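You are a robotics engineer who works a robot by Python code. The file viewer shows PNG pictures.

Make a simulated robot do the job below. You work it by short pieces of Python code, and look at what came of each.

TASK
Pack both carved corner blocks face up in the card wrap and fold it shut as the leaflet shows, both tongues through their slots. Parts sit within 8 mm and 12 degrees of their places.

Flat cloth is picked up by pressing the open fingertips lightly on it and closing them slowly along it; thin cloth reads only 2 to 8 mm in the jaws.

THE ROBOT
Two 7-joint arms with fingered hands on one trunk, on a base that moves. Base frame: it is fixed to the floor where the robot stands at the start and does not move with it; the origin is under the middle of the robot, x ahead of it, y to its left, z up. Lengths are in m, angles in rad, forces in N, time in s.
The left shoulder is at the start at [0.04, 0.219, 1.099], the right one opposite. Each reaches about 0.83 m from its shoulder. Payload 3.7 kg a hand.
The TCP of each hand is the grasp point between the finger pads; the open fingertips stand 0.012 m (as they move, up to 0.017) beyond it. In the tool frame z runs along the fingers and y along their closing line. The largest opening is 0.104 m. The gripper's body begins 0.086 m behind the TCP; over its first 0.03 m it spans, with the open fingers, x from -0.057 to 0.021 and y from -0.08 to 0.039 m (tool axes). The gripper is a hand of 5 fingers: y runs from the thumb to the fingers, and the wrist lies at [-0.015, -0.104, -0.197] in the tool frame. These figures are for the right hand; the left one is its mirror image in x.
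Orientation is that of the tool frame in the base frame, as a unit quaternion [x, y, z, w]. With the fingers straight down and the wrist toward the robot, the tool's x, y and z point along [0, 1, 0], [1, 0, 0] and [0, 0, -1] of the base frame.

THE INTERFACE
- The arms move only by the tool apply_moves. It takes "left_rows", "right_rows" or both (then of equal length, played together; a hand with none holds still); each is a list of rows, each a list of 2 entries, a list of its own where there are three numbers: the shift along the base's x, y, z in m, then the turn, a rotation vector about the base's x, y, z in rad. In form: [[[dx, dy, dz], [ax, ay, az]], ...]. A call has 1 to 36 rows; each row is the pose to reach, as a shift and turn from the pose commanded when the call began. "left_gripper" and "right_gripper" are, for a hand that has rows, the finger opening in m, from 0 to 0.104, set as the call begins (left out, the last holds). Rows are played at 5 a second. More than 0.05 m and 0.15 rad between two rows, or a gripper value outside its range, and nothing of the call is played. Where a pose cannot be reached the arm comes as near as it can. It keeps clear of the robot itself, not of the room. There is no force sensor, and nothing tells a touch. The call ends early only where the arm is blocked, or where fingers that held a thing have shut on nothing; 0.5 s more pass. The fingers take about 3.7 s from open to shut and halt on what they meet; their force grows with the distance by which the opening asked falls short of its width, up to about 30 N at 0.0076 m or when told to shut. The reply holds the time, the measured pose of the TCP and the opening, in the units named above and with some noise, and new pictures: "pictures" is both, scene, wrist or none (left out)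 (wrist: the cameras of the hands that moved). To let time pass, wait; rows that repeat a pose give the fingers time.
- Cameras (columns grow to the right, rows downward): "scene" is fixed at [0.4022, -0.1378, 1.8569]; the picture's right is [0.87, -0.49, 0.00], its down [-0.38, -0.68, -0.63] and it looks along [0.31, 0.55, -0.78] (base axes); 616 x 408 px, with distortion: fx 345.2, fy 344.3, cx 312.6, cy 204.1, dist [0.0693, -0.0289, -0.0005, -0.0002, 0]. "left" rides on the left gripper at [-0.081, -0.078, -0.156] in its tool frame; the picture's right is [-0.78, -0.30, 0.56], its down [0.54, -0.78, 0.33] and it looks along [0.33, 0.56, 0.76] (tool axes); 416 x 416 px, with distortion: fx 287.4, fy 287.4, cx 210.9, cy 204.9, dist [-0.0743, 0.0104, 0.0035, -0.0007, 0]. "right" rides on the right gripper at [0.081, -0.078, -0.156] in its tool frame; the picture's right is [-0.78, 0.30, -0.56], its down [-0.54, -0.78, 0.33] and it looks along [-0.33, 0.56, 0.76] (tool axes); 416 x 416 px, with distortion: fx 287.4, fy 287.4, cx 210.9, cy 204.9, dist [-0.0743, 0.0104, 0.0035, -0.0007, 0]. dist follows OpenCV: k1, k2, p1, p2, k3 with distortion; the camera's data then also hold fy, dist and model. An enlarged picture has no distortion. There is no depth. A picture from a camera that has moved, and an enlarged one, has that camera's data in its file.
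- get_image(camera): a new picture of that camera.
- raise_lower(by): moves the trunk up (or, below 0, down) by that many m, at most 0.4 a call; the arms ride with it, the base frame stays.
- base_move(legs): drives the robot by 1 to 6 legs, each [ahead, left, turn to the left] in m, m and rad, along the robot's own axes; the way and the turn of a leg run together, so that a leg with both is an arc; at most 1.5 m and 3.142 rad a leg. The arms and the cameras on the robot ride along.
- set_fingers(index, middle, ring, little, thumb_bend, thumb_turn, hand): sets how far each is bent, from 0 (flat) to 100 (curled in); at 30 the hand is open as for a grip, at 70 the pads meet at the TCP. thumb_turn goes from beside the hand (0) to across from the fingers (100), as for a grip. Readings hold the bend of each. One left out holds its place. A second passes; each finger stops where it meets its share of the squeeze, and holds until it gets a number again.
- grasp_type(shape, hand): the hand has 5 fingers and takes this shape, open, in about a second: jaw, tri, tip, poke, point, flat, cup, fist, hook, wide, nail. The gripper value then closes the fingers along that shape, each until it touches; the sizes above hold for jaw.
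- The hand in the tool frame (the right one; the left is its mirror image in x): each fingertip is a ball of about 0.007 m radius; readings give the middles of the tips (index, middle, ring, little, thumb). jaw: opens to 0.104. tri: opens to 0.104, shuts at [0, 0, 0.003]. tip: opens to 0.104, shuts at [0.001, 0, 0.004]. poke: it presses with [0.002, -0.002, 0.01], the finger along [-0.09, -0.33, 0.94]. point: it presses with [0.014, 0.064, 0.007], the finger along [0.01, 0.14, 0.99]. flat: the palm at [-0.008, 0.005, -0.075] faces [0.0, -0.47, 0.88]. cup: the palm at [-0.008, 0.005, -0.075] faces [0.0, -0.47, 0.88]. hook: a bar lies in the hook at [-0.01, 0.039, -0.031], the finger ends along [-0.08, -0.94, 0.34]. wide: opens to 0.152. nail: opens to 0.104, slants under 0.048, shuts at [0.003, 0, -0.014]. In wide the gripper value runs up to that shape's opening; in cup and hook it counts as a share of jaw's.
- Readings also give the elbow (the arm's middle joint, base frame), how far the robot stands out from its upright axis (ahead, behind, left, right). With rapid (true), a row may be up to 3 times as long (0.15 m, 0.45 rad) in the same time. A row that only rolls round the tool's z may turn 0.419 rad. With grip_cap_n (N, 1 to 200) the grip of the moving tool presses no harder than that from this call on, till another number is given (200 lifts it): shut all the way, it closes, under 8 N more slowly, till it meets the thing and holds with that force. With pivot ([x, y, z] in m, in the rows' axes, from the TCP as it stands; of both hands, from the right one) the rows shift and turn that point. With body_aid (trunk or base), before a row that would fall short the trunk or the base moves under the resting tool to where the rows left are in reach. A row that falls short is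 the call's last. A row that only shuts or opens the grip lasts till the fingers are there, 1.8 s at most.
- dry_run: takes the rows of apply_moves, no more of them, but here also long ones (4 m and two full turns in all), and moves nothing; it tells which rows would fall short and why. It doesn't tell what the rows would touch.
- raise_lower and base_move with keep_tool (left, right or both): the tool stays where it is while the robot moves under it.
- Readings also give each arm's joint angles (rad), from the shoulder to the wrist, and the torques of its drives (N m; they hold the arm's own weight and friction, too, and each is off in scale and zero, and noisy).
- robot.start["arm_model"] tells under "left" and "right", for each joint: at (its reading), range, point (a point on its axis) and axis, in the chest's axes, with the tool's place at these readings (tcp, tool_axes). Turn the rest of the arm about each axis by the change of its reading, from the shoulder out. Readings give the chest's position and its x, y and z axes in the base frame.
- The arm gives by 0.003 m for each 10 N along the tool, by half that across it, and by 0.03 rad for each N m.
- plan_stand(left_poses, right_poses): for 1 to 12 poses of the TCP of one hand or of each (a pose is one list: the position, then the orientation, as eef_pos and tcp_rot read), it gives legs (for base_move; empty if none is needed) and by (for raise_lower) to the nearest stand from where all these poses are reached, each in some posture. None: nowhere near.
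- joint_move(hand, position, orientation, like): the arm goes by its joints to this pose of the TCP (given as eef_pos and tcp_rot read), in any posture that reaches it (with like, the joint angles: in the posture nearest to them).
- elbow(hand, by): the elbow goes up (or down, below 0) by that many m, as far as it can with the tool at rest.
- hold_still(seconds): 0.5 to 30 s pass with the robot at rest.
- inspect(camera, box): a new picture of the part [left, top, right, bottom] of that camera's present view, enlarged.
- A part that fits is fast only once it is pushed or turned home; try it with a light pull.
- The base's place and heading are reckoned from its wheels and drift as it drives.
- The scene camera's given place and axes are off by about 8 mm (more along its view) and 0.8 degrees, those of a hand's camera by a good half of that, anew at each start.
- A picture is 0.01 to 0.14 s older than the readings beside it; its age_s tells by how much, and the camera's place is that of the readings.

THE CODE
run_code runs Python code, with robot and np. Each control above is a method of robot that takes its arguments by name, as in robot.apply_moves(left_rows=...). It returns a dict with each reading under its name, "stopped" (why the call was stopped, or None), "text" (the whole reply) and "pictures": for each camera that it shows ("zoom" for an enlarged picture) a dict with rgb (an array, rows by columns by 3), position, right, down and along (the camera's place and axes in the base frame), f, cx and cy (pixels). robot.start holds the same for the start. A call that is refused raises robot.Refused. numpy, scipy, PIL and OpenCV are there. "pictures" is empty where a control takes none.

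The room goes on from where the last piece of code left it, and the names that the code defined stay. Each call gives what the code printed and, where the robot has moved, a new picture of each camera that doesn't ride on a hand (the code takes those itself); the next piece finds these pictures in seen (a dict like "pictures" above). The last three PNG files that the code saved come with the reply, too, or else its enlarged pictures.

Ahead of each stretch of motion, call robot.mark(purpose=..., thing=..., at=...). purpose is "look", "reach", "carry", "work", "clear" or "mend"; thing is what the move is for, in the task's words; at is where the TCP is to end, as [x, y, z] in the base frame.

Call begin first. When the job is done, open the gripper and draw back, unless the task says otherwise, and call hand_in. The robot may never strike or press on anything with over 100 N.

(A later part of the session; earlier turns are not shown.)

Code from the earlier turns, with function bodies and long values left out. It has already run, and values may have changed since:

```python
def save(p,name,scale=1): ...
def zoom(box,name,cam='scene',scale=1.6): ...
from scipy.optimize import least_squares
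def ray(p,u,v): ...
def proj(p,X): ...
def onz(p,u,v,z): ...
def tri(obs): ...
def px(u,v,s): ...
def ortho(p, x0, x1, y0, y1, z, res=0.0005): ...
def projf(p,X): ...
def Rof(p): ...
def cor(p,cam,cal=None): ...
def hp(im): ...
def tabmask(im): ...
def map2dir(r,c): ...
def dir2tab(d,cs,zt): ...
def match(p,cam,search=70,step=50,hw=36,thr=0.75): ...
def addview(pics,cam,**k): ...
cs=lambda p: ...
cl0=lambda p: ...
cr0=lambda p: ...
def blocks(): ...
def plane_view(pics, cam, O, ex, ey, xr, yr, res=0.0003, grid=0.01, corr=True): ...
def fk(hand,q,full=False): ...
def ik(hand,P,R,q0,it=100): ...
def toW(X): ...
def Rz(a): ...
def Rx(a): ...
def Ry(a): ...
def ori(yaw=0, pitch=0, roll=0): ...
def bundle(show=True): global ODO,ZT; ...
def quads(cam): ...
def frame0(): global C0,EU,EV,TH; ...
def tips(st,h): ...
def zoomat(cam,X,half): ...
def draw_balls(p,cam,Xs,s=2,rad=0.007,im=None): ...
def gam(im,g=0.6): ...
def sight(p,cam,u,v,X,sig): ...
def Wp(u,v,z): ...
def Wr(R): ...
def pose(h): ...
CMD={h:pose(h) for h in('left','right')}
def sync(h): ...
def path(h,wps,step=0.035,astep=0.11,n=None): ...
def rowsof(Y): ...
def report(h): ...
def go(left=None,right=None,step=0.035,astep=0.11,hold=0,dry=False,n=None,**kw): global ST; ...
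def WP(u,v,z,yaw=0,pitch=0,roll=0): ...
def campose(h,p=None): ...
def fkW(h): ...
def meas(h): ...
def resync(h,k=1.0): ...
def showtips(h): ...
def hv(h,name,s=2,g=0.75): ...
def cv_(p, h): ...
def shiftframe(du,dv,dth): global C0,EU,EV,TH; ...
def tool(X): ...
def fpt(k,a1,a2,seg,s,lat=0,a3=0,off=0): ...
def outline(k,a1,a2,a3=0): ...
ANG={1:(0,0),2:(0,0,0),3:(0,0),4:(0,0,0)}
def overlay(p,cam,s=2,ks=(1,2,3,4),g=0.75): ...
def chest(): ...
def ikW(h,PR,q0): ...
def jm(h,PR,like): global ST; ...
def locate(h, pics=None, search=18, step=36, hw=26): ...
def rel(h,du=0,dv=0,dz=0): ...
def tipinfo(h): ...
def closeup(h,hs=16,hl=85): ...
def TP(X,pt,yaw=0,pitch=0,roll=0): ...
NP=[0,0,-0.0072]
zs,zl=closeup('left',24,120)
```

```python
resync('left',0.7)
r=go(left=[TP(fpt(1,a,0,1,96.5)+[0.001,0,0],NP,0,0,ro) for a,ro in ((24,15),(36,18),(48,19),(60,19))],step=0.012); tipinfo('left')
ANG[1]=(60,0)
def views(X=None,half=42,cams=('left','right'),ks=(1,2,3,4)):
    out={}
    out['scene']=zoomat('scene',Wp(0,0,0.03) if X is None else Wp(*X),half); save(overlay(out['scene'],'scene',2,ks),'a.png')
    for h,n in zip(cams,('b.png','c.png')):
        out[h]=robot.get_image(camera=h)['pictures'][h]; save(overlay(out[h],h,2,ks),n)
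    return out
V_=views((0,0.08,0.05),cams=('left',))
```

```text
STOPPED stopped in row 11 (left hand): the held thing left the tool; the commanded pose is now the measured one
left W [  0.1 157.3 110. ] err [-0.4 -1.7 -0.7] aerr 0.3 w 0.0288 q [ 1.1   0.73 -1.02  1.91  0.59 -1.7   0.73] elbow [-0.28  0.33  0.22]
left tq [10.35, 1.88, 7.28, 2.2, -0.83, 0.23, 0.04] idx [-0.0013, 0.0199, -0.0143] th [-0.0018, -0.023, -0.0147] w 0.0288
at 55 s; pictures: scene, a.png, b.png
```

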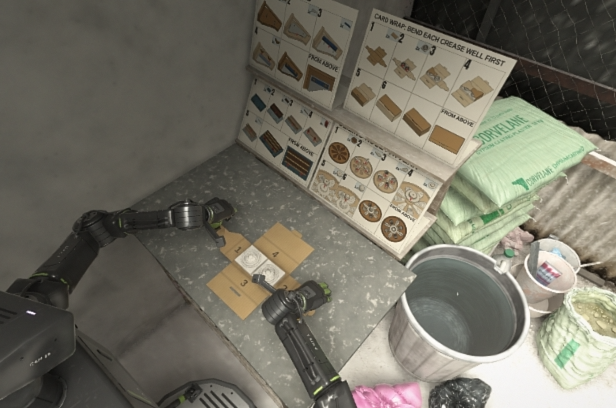

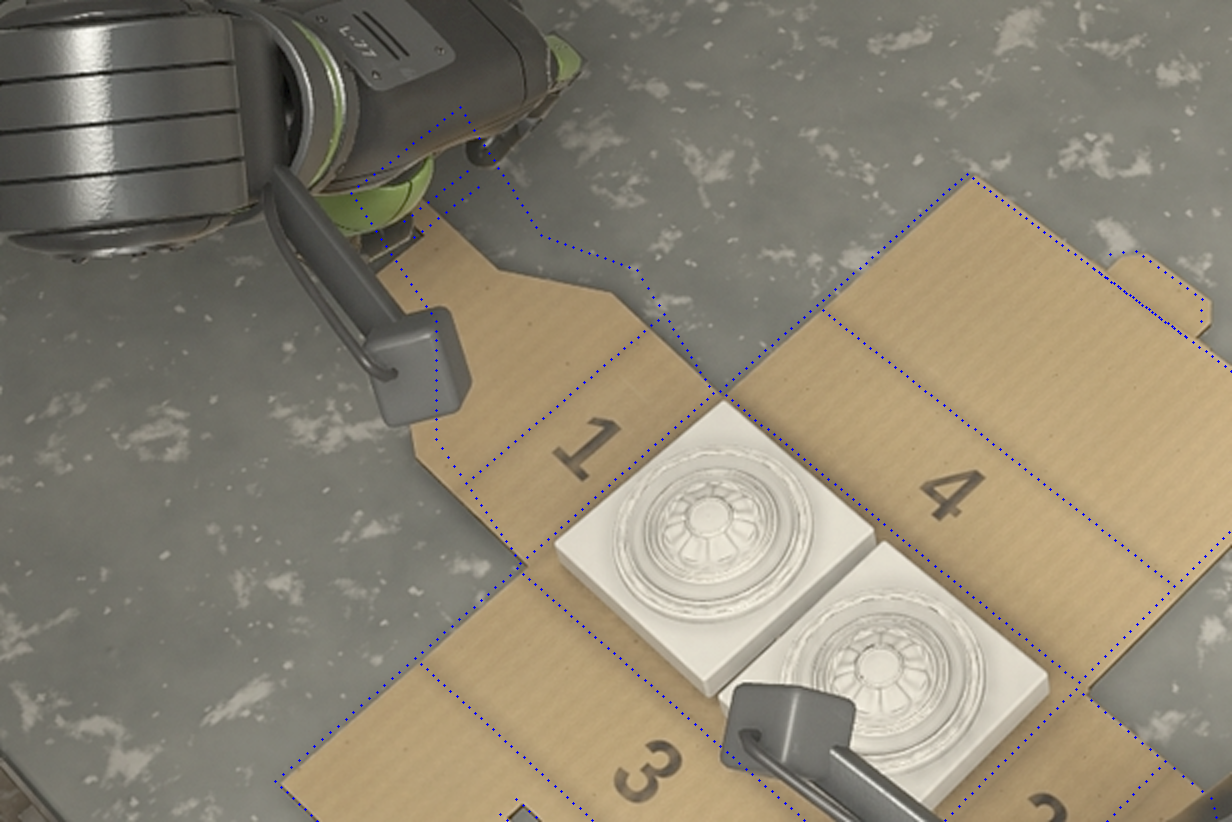

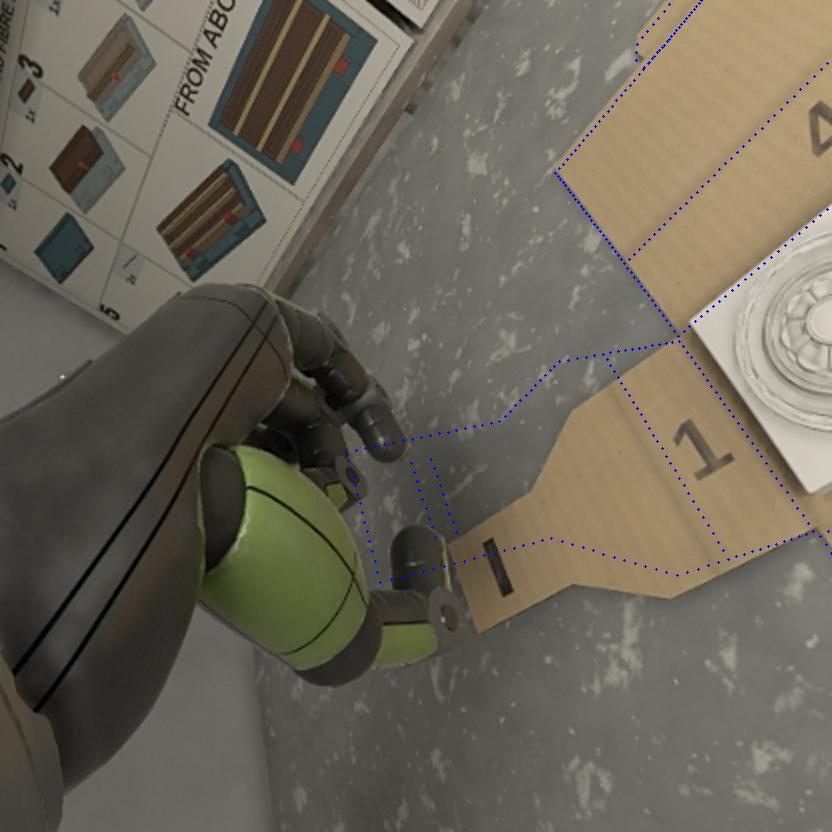

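```python
def fit(obs,ks,pose_=True,apply=True):
    # obs: (pic corrected, scale, u, v, k, seg, s, lat[,off])
    idx={};x0=[0,0,0]
    for k in ks: idx[k]=len(x0); x0+=list(ANG[k])
    x0=np.array(x0,float)
    def res(x):
        r=[]
        for o in obs:
            q,sc,u,v,k,seg,s,lat=o[:8]; off=o[8] if len(o)>8 else 0
            a=list(x[idx[k]:idx[k]+len(ANG[k])]) if k in idx else list(ANG[k])
            X=Rz(x[2])@fpt(k,a[0],a[1],seg,s,lat,a[2] if len(a)>2 else 0,off)+[x[0]/1000,x[1]/1000,0]
            X=Wp(*X); dist=(X-q['position'])@q['along']
            r+=list((projf(q,X)[0]-px(u,v,sc))*dist/q['f']*1000)
        return np.concatenate([r,x[:3]*(0.02 if pose_ else 100),(x-x0)[3:]*0.002])
    s=least_squares(res,x0); x=s.x
    print('shift',x[:3].round(2),{k:x[idx[k]:idx[k]+len(ANG[k])].round(1).tolist() for k in ks},'res mm',np.linalg.norm(s.fun[:2*len(obs)].reshape(-1,2),axis=1).round(1))
    if apply:
        for k in ks: ANG[k]=tuple(x[idx[k]:idx[k]+len(ANG[k])])
        if pose_: shiftframe(x[0]/1000,x[1]/1000,x[2])
    return x
# lat>0: flap1 -> -u (near); flap2 -> +u (far); flap3 -> -v (right); flap4 -> +v (left)
qs=cor(V_['scene'],'scene');ql_=cor(V_['left'],'left')
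fit([(qs,2,498,269,1,1,55,-23.2,1),(qs,2,614,293,1,1,20.5,-45.4,1),(qs,2,415,456,1,1,20.5,45.4,1),(qs,2,972,173,4,1,78.2,88.4,1),(qs,2,278,785,3,1,59.4,-88.4,1),(qs,2,1088,689,2,0,0,46,1),(qs,2,526,564,1,0,0,46,1),
(ql_,2,447,543,1,1,111,-23.2,1),(ql_,2,480,633,1,1,111,23.2,1),(ql_,2,532,491,1,1,55,-23.2,1),(ql_,2,575,584,1,1,55,23.2,1),(ql_,2,573,410,1,1,20.5,-45.4,1),(ql_,2,673,598,1,1,20.5,45.4,1)],[1])
print(campose('left')[0]-pose('left')[0])
```

```text
shift [ 1.05 -2.93  0.02] {1: [9.2, 2.4]} res mm [0.4 2.  0.4 0.9 1.6 0.8 0.6 0.6 0.9 1.3 0.8 0.6 0.3]
frame [0.5224 0.4103 0.8385] 18.414448191818366
[-0.0005  0.0001  0.0003]
at 55 s; pictures: none, as the robot has not moved
```

```python
BP=[0,0,0.004]
robot.mark(purpose='mend',thing='flap 1 of the card wrap',at=TP(fpt(1,*ANG[1],1,90),BP)[0].tolist())
ST=robot.grasp_type(shape='tip',hand='left'); sync('left'); resync('left')
X=fpt(1,*ANG[1],1,90)
r=go(left=[TP(X+[0,-0.01,0.04],BP,0,0,8),TP(X,BP,0,0,5)],step=0.02,left_gripper=0.056,hold=1); tipinfo('left')
c_,PR=locate('left'); print(X,[toW(PR[0]+PR[1]@np.array(t)) for t in ST['left_fingertips']])
zs,zl=closeup('left',24,120)
save(draw_balls(zl,'left',tips(ST,'left'),2,im=overlay(zl,'left',2)),'b.png');save(draw_balls(zs,'scene',tips(ST,'left'),1.5,im=overlay(zs,'scene',1.5)),'a.png')
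```

```text
left W [  2.9 213.7  28.9] err [ 3.   0.3 -0.5] aerr 0.1 w 0.0569 q [ 0.84  0.93 -0.9   1.81  0.71 -1.25  0.69] elbow [-0.34  0.38  0.2 ]
left tq [8.98, 5.59, 7.54, 2.73, -0.66, 0.69, 0.18] idx [-0.0002, 0.0349, 0.0041] th [0.0004, -0.0363, 0.0028] w 0.0569
left 240 true TCP [  2.1 213.1  27.7]
[0.     0.2148 0.0254] [array([0.037 , 0.2132, 0.0236]), array([-0.0016,  0.2181,  0.0747]), array([-0.0049,  0.2333,  0.0849]), array([-0.0056,  0.2443,  0.0924]), array([-0.0342,  0.2137,  0.0251])]
at 58 s; pictures: scene, b.png, a.png
```

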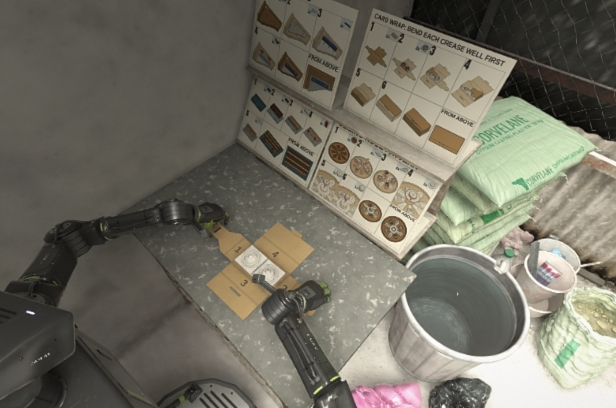

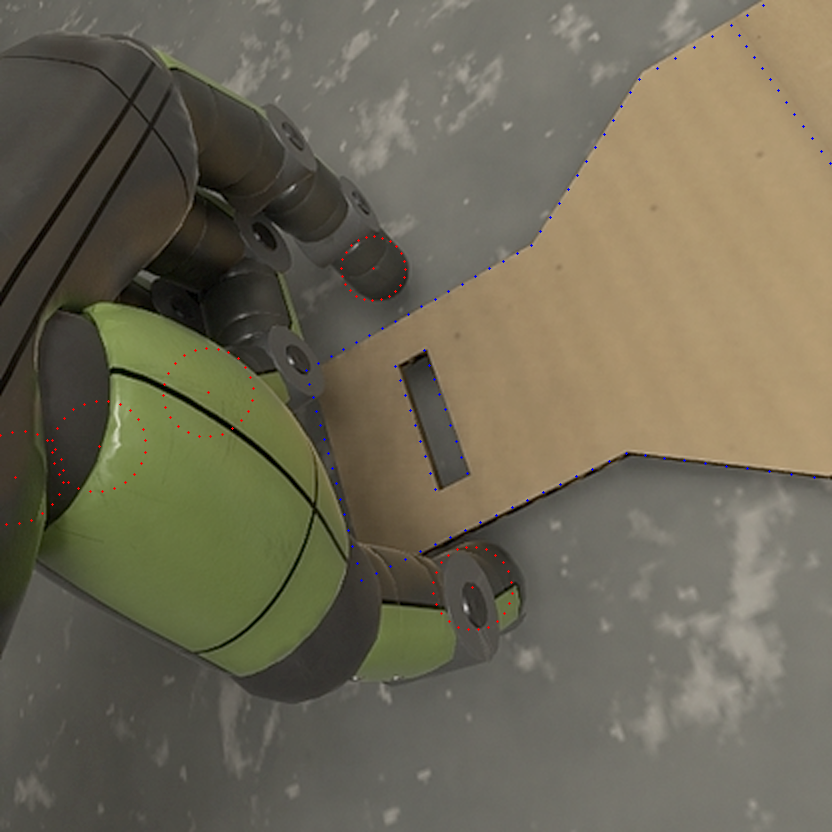

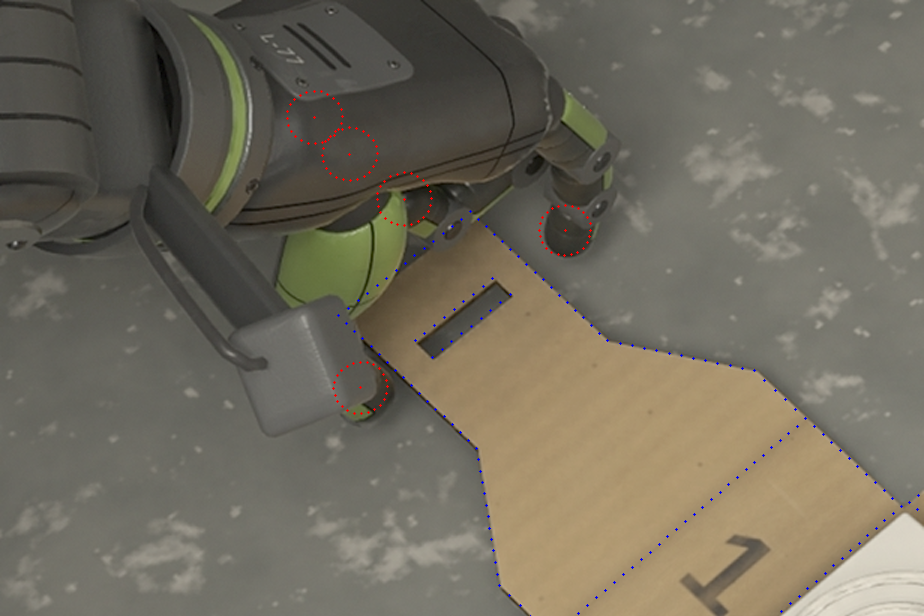

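```python
CMD['left']=(PR[0],CMD['left'][1])
r=go(left=[rel('left',-0.0012,0,0)],left_gripper=0.03,grip_cap_n=4,hold=1); tipinfo('left')
robot.mark(purpose='work',thing='flap 1 of the card wrap',at=TP(fpt(1,90,90,1,88.5),BP)[0].tolist())
if ST['left_width']>0.04:
    r=go(left=[TP(fpt(1,a1,a2,1,88.5),BP,0,0,ro) for a1,a2,ro in ((18,14,10),(30,25,15),(45,30,18),(60,33,18))],step=0.012); tipinfo('left')
    ANG[1]=(60,33)
V_=views((0,0.08,0.05),cams=('left',))
```

```text
left W [  1.9 212.8  28. ] err [1.  0.1 0.3] aerr 0.1 w 0.0417 q [ 0.84  0.93 -0.9   1.82  0.71 -1.25  0.69] elbow [-0.35  0.38  0.19]
left tq [9.38, 5.64, 7.41, 2.23, -0.75, 0.35, 0.06] idx [0.0008, 0.0278, 0.004] th [-0.0001, -0.0301, 0.0031] w 0.0417
left W [ -0.8 105.1 128.4] err [-1.6  2.4  2.3] aerr 0.3 w 0.041 q [ 1.15  0.57 -1.03  1.89  0.57 -1.83  0.78] elbow [-0.24  0.3   0.22]
left tq [10.13, 1.33, 6.19, 1.8, -0.14, 0.19, 0.09] idx [0.0008, 0.0278, 0.004] th [0.0008, -0.0288, 0.0029] w 0.041
at 63 s; pictures: scene, a.png, b.png
```

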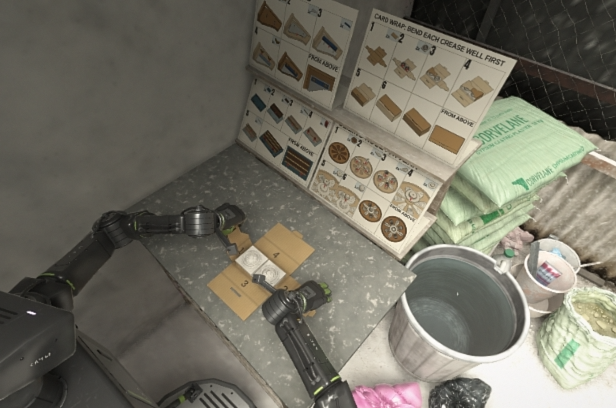

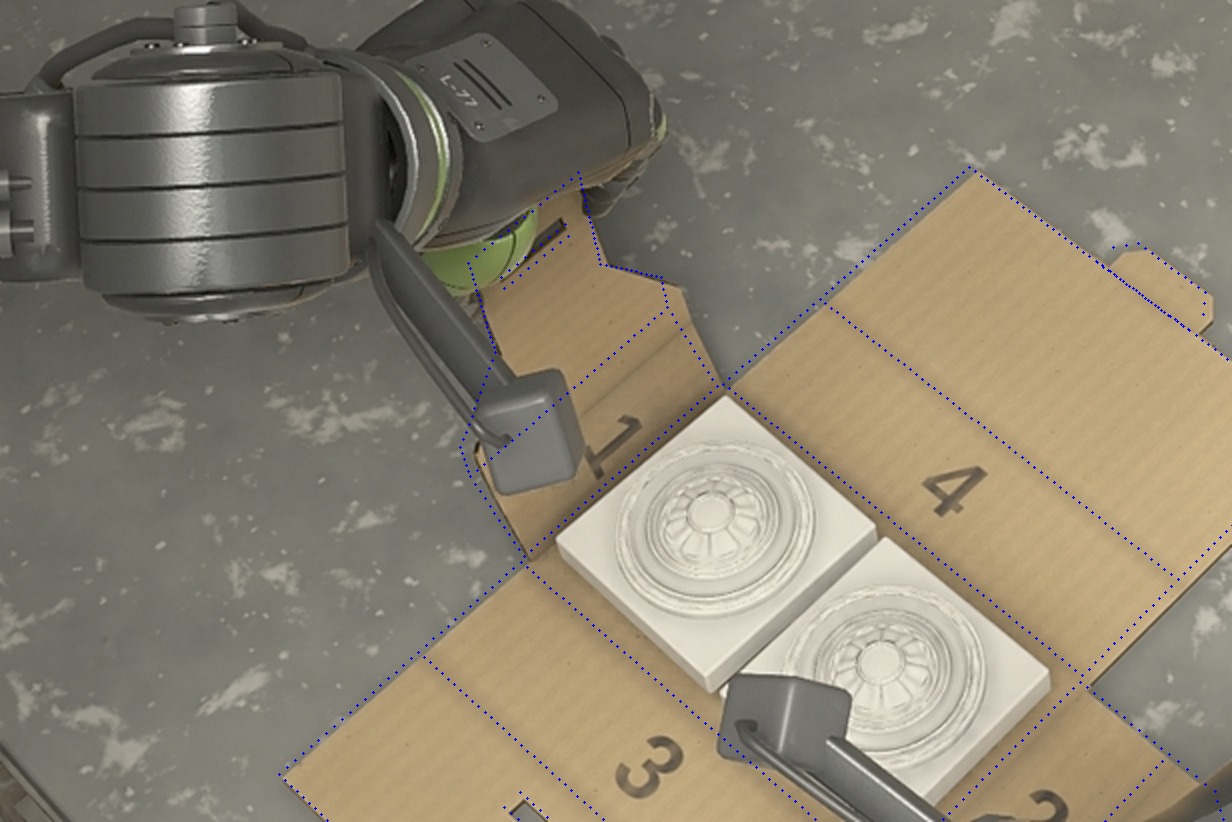

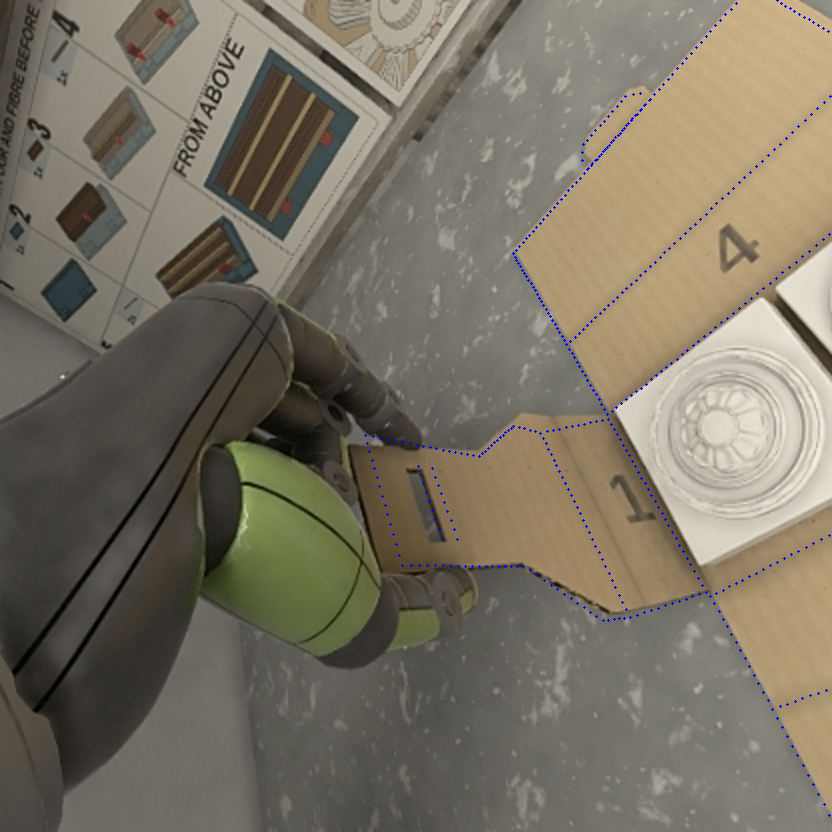

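```python
qs=cor(V_['scene'],'scene');c_,PR=locate('left');ql_=cor(V_['left'],'left',c_)
fit([(qs,2,607,264,1,1,55,-23.2,1),(qs,2,683,289,1,1,20.5,-45.4,1),(qs,2,475,458,1,1,20.5,45.4,1),(qs,2,976,169,4,1,78.2,88.4,1),(qs,2,282,780,3,1,59.4,-88.4,1),(qs,2,1090,685,2,0,0,46,1),(qs,2,530,560,1,0,0,46,1),
(ql_,2,350,445,1,1,111,-23.2,1),(ql_,2,480,456,1,1,55,-23.2,1),(ql_,2,523,564,1,1,55,23.2,1),(ql_,2,523,413,1,1,20.5,-45.4,1),(ql_,2,613,612,1,1,20.5,45.4,1),(ql_,2,444,542,1,1,84,13.7,1)],[1])
def onflap(k,X,seg=1):
    a=list(ANG[k])+[0]; o=fpt(k,a[0],a[1],seg,0,0,a[2]); e=(fpt(k,a[0],a[1],seg,1,0,a[2])-o)*1000; l=(fpt(k,a[0],a[1],seg,0,1,a[2])-o)*1000; n=(fpt(k,a[0],a[1],seg,0,0,a[2],1)-o)*1000
    d=(toW(X)-o)*1000; return np.array([d@e,d@l,d@n]).round(1)
print([onflap(1,PR[0]+PR[1]@np.array(ST['left_fingertips'][i])) for i in(0,4)])
```

```text
left 279 true TCP [ -1.3 103.3 127.6]
shift [-0.32 -3.29 -0.11] {1: [75.4, 8.0]} res mm [0.5 1.6 0.8 0.7 0.7 1.1 1.3 1.1 2.  0.4 1.  0.7 0.7]
frame [0.5232 0.4071 0.8385] 18.308093928950477
[array([ 86.8, -26.6,   0.1]), array([87.8, 30. ,  0.9])]
at 63 s; pictures: 275_zoom.png, 276_zoom.png, 277_zoom.png
```

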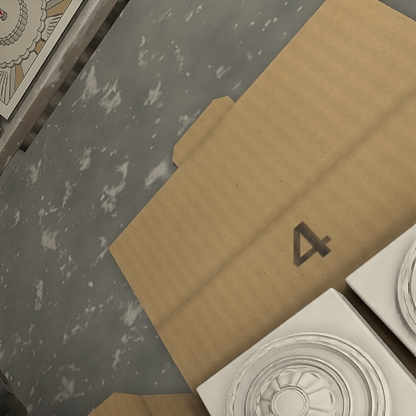

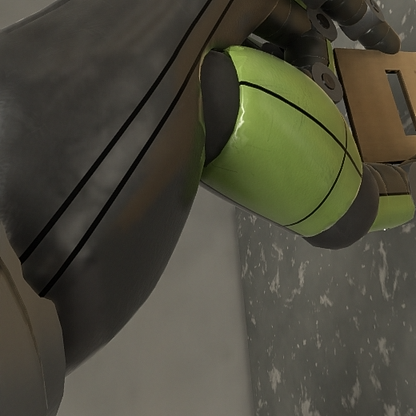

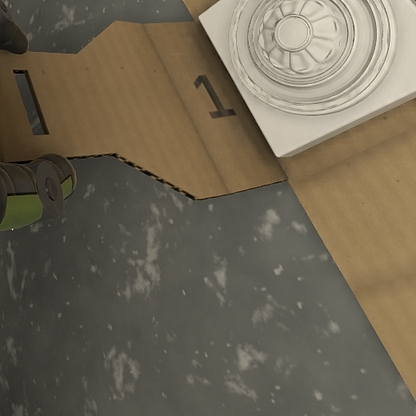

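```python
o,d=ray(ql_,*px(342,482,2)); o=PR[1].T@(o-PR[0]); d=PR[1].T@d
print('middle DIP',[(o+d*(x-o[0])/d[0]).round(4) for x in (0,0.002)])
def truth(h):
    c_,PR=locate(h); P=0.7*PR[0]+0.3*pose(h)[0]; CMD[h]=(P,CMD[h][1]); return c_,(P,PR[1])
robot.mark(purpose='reach',thing='flap 2 of the card wrap',at=Wp(0,-0.204,-0.007).tolist())
ST=robot.grasp_type(shape='nail',hand='right'); resync('right')
r=go(right=[WP(0,-0.206,0.035),WP(0,-0.204,0.008)],step=0.012,right_gripper=0.046,hold=2); tipinfo('right')
c_,PR=truth('right')
zs,zl=closeup('right',24,120)
save(draw_balls(zl,'right',tips(ST,'right'),2,im=overlay(zl,'right',2)),'b.png')
```

```text
middle DIP [array([ 0.    , -0.0017, -0.0403]), array([ 0.002 ,  0.0002, -0.0375])]
right W [  -0.8 -201.7    9.3] err [-1.5  1.9  1.3] aerr 0.5 w 0.0443 q [ 1.23  0.7  -1.52  1.88  0.64 -1.3   1.35] elbow [-0.22 -0.49  0.24]
right tq [13.63, -0.47, 7.16, 1.13, -0.87, 0.03, 0.0] idx [0.0015, 0.0306, -0.0141] th [0.0019, -0.0299, -0.0139] w 0.0443
right 173 true TCP [  -1.1 -202.6    8. ]
at 66 s; pictures: scene, a.png, b.png
```

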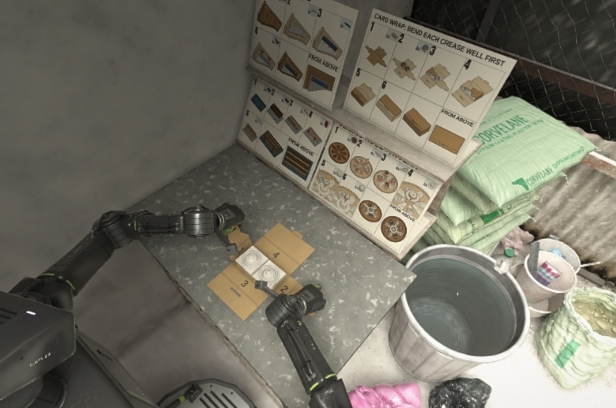

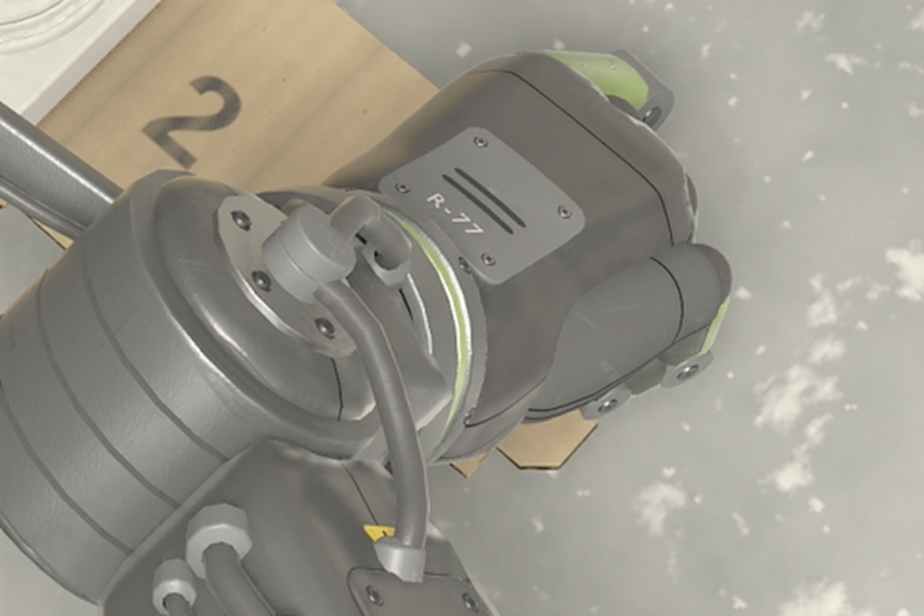

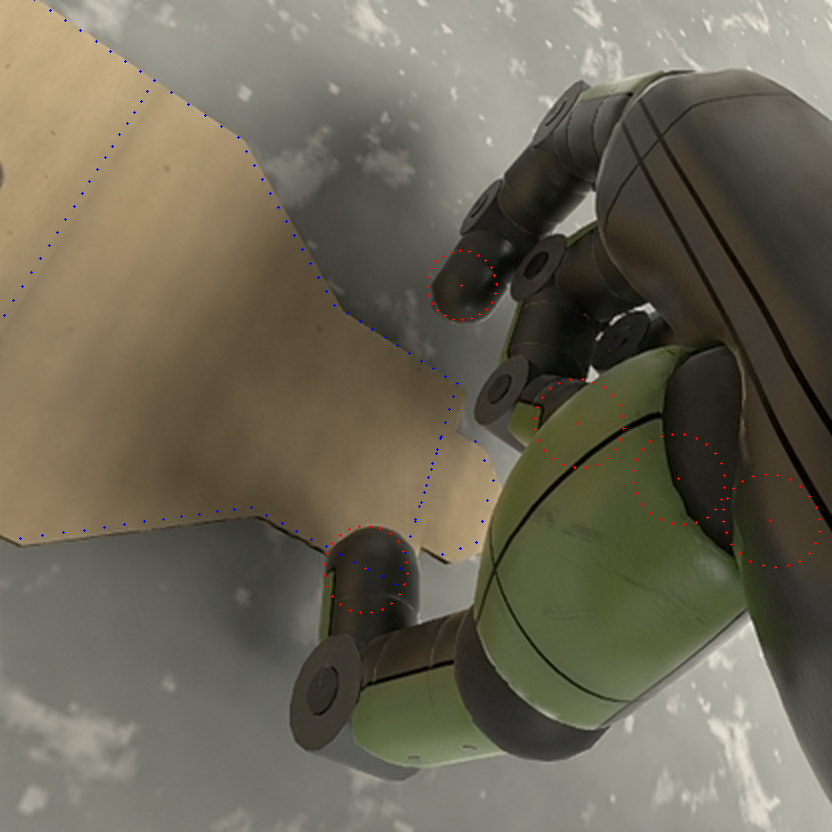

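```python
r=go(right=[WP(-0.0008,-0.207,-0.007)],step=0.006); tipinfo('right'); c_,PR=locate('right')
if toW(PR[0])[2]<-0.0048:
    r=go(right=[CMD['right']],right_gripper=0.03,grip_cap_n=6); tipinfo('right')
    if ST['right_width']>0.036:
        robot.mark(purpose='work',thing='flap 1 of the card wrap',at=TP(fpt(1,90,90,1,87.5),BP)[0].tolist())
        truth('left')
        r=go(left=[TP(fpt(1,a1,a2,1,87.3),BP,0,0,ro) for a1,a2,ro in ((85,20,14),(100,27,8),(116,32,0))],step=0.012,grip_cap_n=4); tipinfo('left');tipinfo('right')
        ANG[1]=(116,32)
V_=views((0,0.05,0.05),cams=('left',))
```

```text
right W [  -1.2 -206.    -5.6] err [-0.6  0.8  1.4] aerr 0.5 w 0.0445 q [ 1.22  0.71 -1.54  1.87  0.62 -1.26  1.36] elbow [-0.22 -0.49  0.23]
right tq [13.0, 0.31, 6.38, -0.16, -0.67, -0.06, -0.05] idx [0.0015, 0.0306, -0.0141] th [0.0019, -0.0299, -0.0139] w 0.0445
right 157 true TCP [  -0.9 -207.    -6.1]
right W [  -0.9 -206.6   -6. ] err [-0.2  0.3  1. ] aerr 0.5 w 0.0416 q [ 1.22  0.71 -1.54  1.87  0.61 -1.26  1.36] elbow [-0.22 -0.49  0.23]
right tq [11.99, 0.1, 6.07, 1.48, -0.41, -0.05, 0.0] idx [0.0011, 0.0282, -0.0143] th [0.0013, -0.028, -0.0142] w 0.0416
left 281 true TCP [ -1.7 107.  127.4]
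left W [ 1.7 -3.4 86.8] err [ 2.2 -1.4  1.4] aerr 0.3 w 0.0396 q [ 1.02  0.4  -1.    1.83  0.55 -1.66  0.99] elbow [-0.24  0.25  0.17]
left tq [10.75, -0.48, 6.78, 2.99, -0.72, 1.0, 0.17] idx [-0.0005, 0.0272, 0.0044] th [0.0003, -0.0297, 0.0039] w 0.0396
right tq [12.39, -0.09, 5.75, 1.3, -0.32, 0.08, -0.05] idx [0.002, 0.0273, -0.0141] th [0.0014, -0.0283, -0.0152] w 0.0416
at 71 s; pictures: scene, a.png, b.png
```

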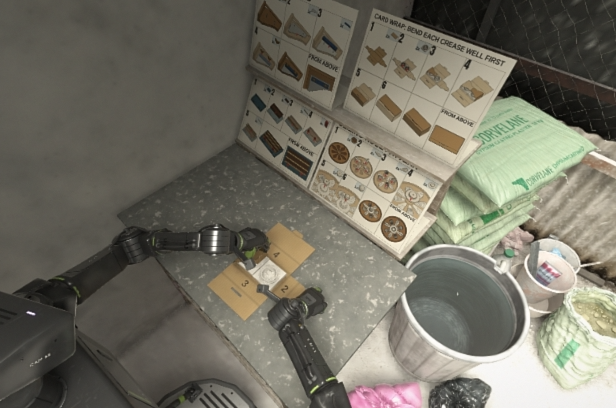

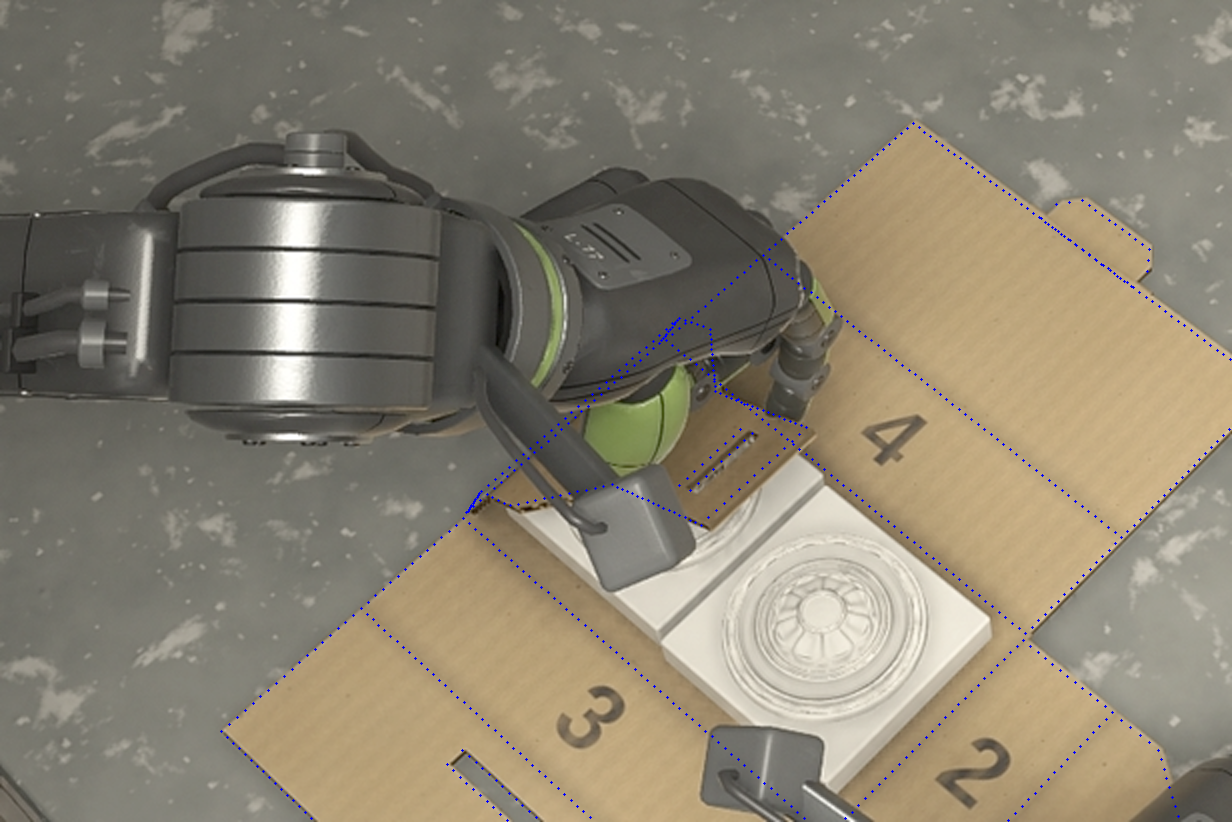

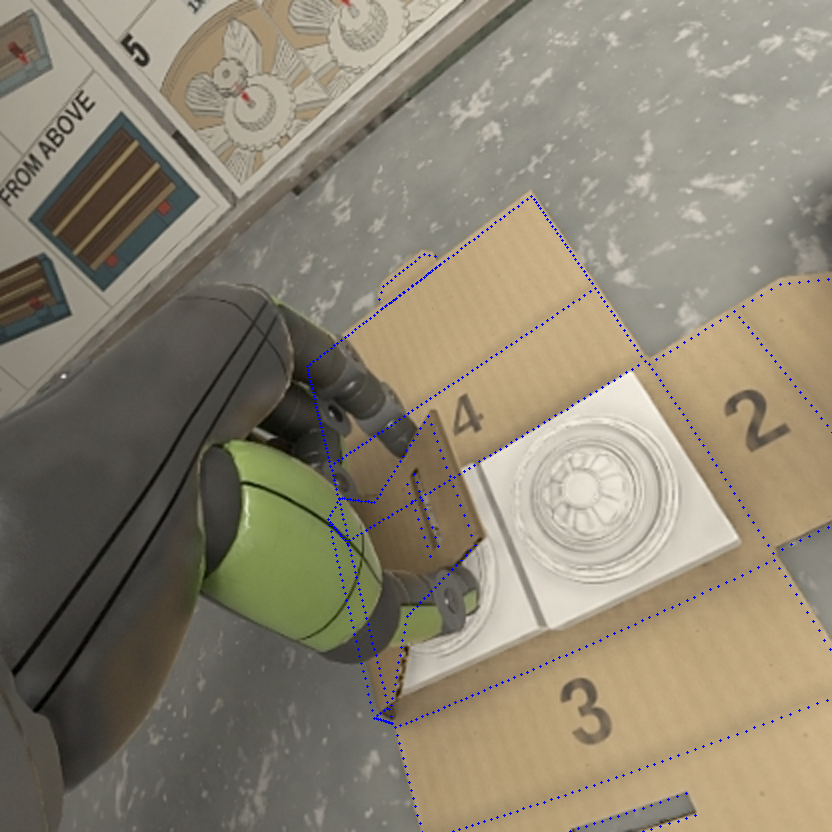

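```python
qs=cor(V_['scene'],'scene');c_,PR=truth('left');ql_=cor(V_['left'],'left',c_)
fit([(qs,2,815,437,1,1,111,-23.2,0),(qs,2,709,527,1,1,111,23.2,0),(qs,2,528,510,1,1,20.5,45.4,0),(qs,2,490,500,1,1,0,45.4,0),
(ql_,2,433,408,1,1,111,-23.2,0),(ql_,2,484,536,1,1,111,23.2,0),(ql_,2,399,692,1,1,20.5,45.4,0),(ql_,2,385,714,1,1,0,45.4,0)],[1],pose_=False)
pins=[onflap(1,PR[0]+PR[1]@np.array(ST['left_fingertips'][i])) for i in(0,4)];print(pins)
s1=np.mean(pins,0)[0]; o1=np.mean(pins,0)[2]
if abs(o1)<4:
    r=go(left=[TP(fpt(1,a1,a2,1,s1,0,0,o1),BP,0,0,ro) for a1,a2,ro in ((105,58,0),(90,86,2),(73,106,3),(57,124,4))],step=0.01); tipinfo('left');tipinfo('right')
    ANG[1]=(57,124)
V_=views((0,0.05,0.05),cams=('left',))
```

```text
left 194 true TCP [ 0.2 -4.6 85.2]
shift [ 0. -0. -0.] {1: [123.5, 23.3]} res mm [1.3 1.3 3.5 0.8 1.2 1.1 3.5 0.4]
[array([ 87.7, -27.8,  -0.5]), array([87.6, 29.1, -1.5])]
left W [-0.5 22.7 36.5] err [-0.7  0.6  0.2] aerr 0.2 w 0.0421 q [ 0.94  0.46 -1.05  1.82  0.47 -1.58  0.96] elbow [-0.26  0.27  0.16]
left tq [9.72, 1.17, 6.11, 2.83, -0.66, -0.12, 0.03] idx [0.0008, 0.0275, 0.0037] th [0.0002, -0.0272, 0.0025] w 0.0421
right tq [12.32, -0.02, 5.79, 1.3, -0.46, -0.06, -0.06] idx [0.002, 0.0273, -0.0141] th [0.0014, -0.0283, -0.0152] w 0.0416
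at 73 s; pictures: scene, a.png, b.png
```

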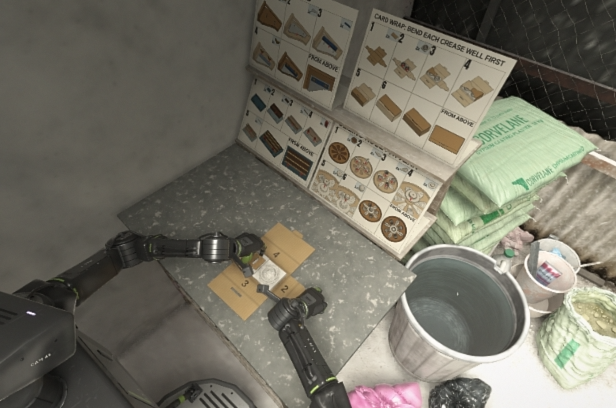

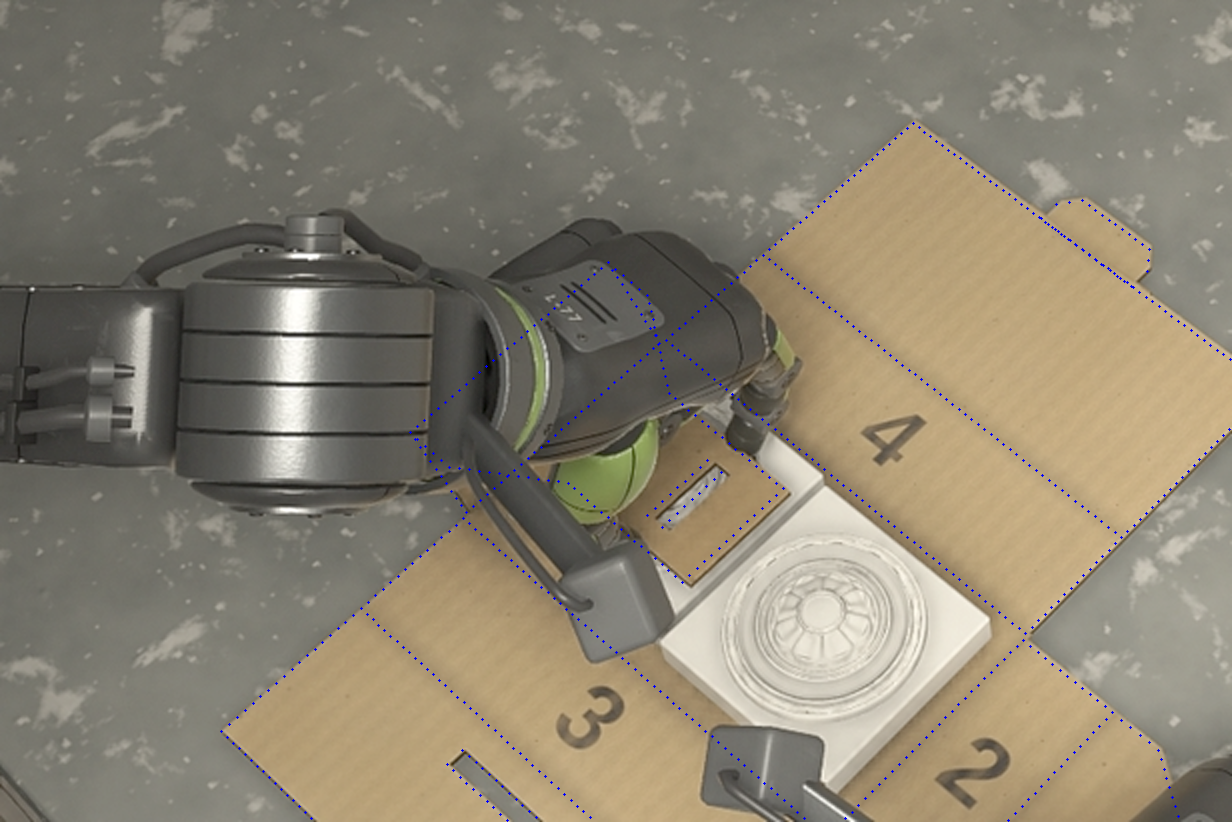

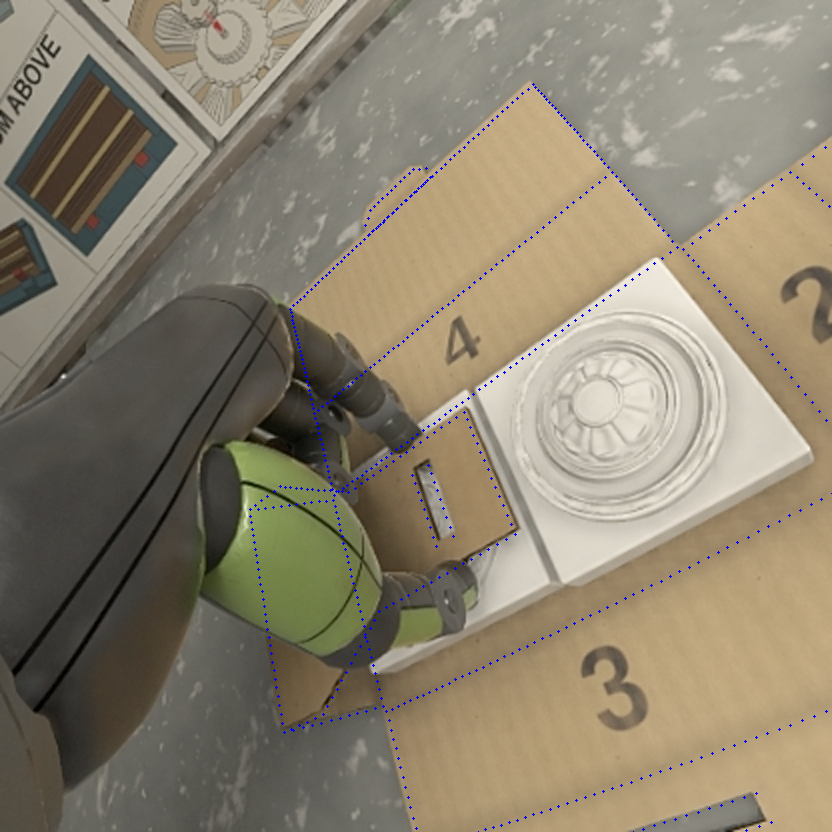

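```python
r=go(left=[TP(fpt(1,a1,a2,1,s1,0,0,o1),BP,0,0,ro) for a1,a2,ro in ((73,106,0),(92,86,-5))],step=0.01)
r=go(left=[CMD['left']],left_gripper=0.058)
ANG[1]=(90,88)
V_=views((0,0.05,0.05),half=30,cams=('left',))
```

```text
left W [-0.6  2.6 46.5] err [-1.1  1.5 -0.5] aerr 0.4 w 0.0418 q [ 0.92  0.47 -0.99  1.83  0.53 -1.51  1.01] elbow [-0.26  0.27  0.15]
left W [-0.9  2.3 46.5] err [-1.3  1.2 -0.5] aerr 0.3 w 0.0586 q [ 0.92  0.47 -0.99  1.83  0.53 -1.51  1.01] elbow [-0.26  0.27  0.15]
at 76 s; pictures: scene, a.png, b.png
```

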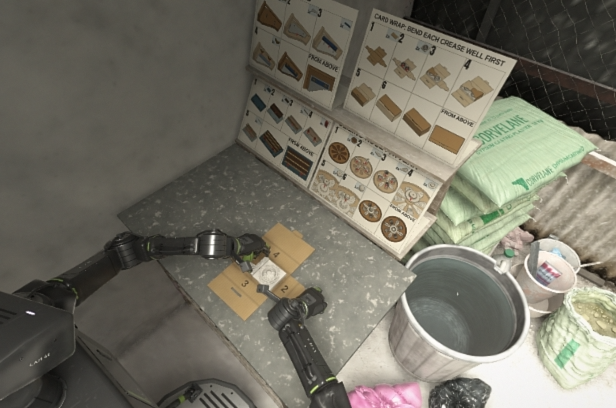

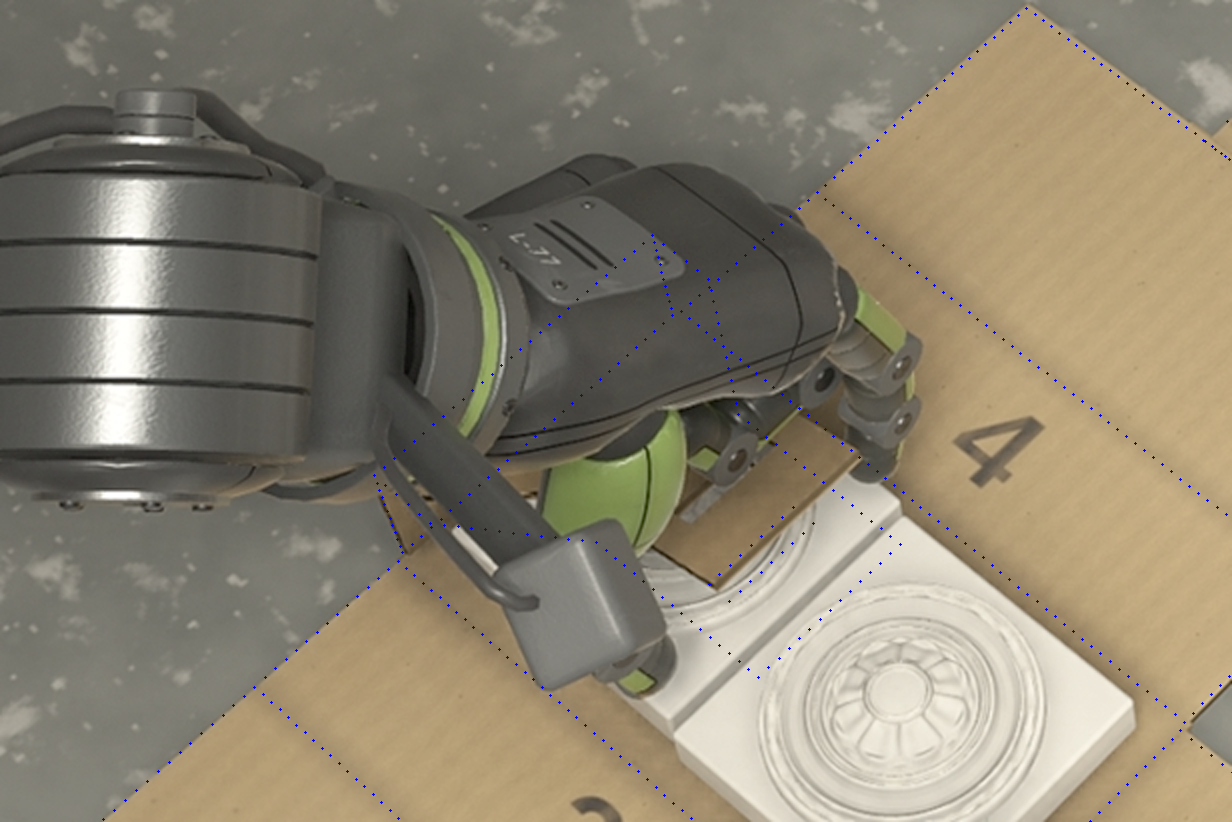

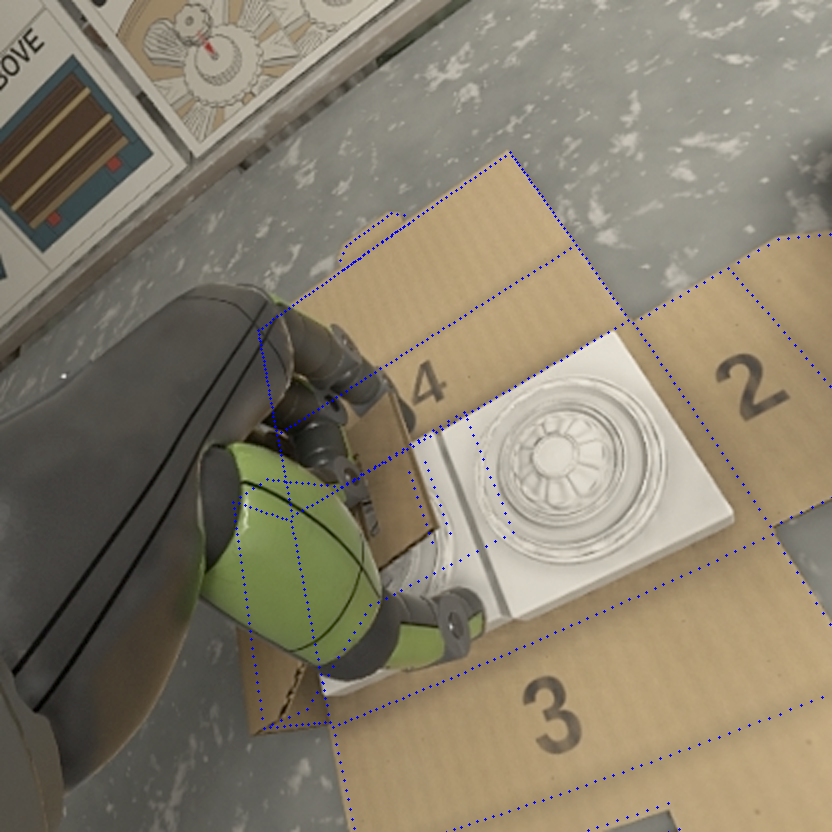

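```python
robot.mark(purpose='clear',thing='flap 1 of the card wrap',at=Wp(0,0.02,0.125).tolist())
r=go(left=[WP(0,0.005,0.085,0,0,-8),WP(0,0.02,0.125,0,0,-12)],step=0.02)
ANG[1]=(75,75)
V_=views((0,0.05,0.05),half=30,cams=('left',))
```

```text
left W [ -0.4  20.9 123.9] err [-0.7  0.7 -1.1] aerr 0.3 w 0.0588 q [ 0.98  0.53 -0.83  1.9   0.73 -1.56  0.98] elbow [-0.26  0.29  0.18]
at 78 s; pictures: scene, a.png, b.png
```

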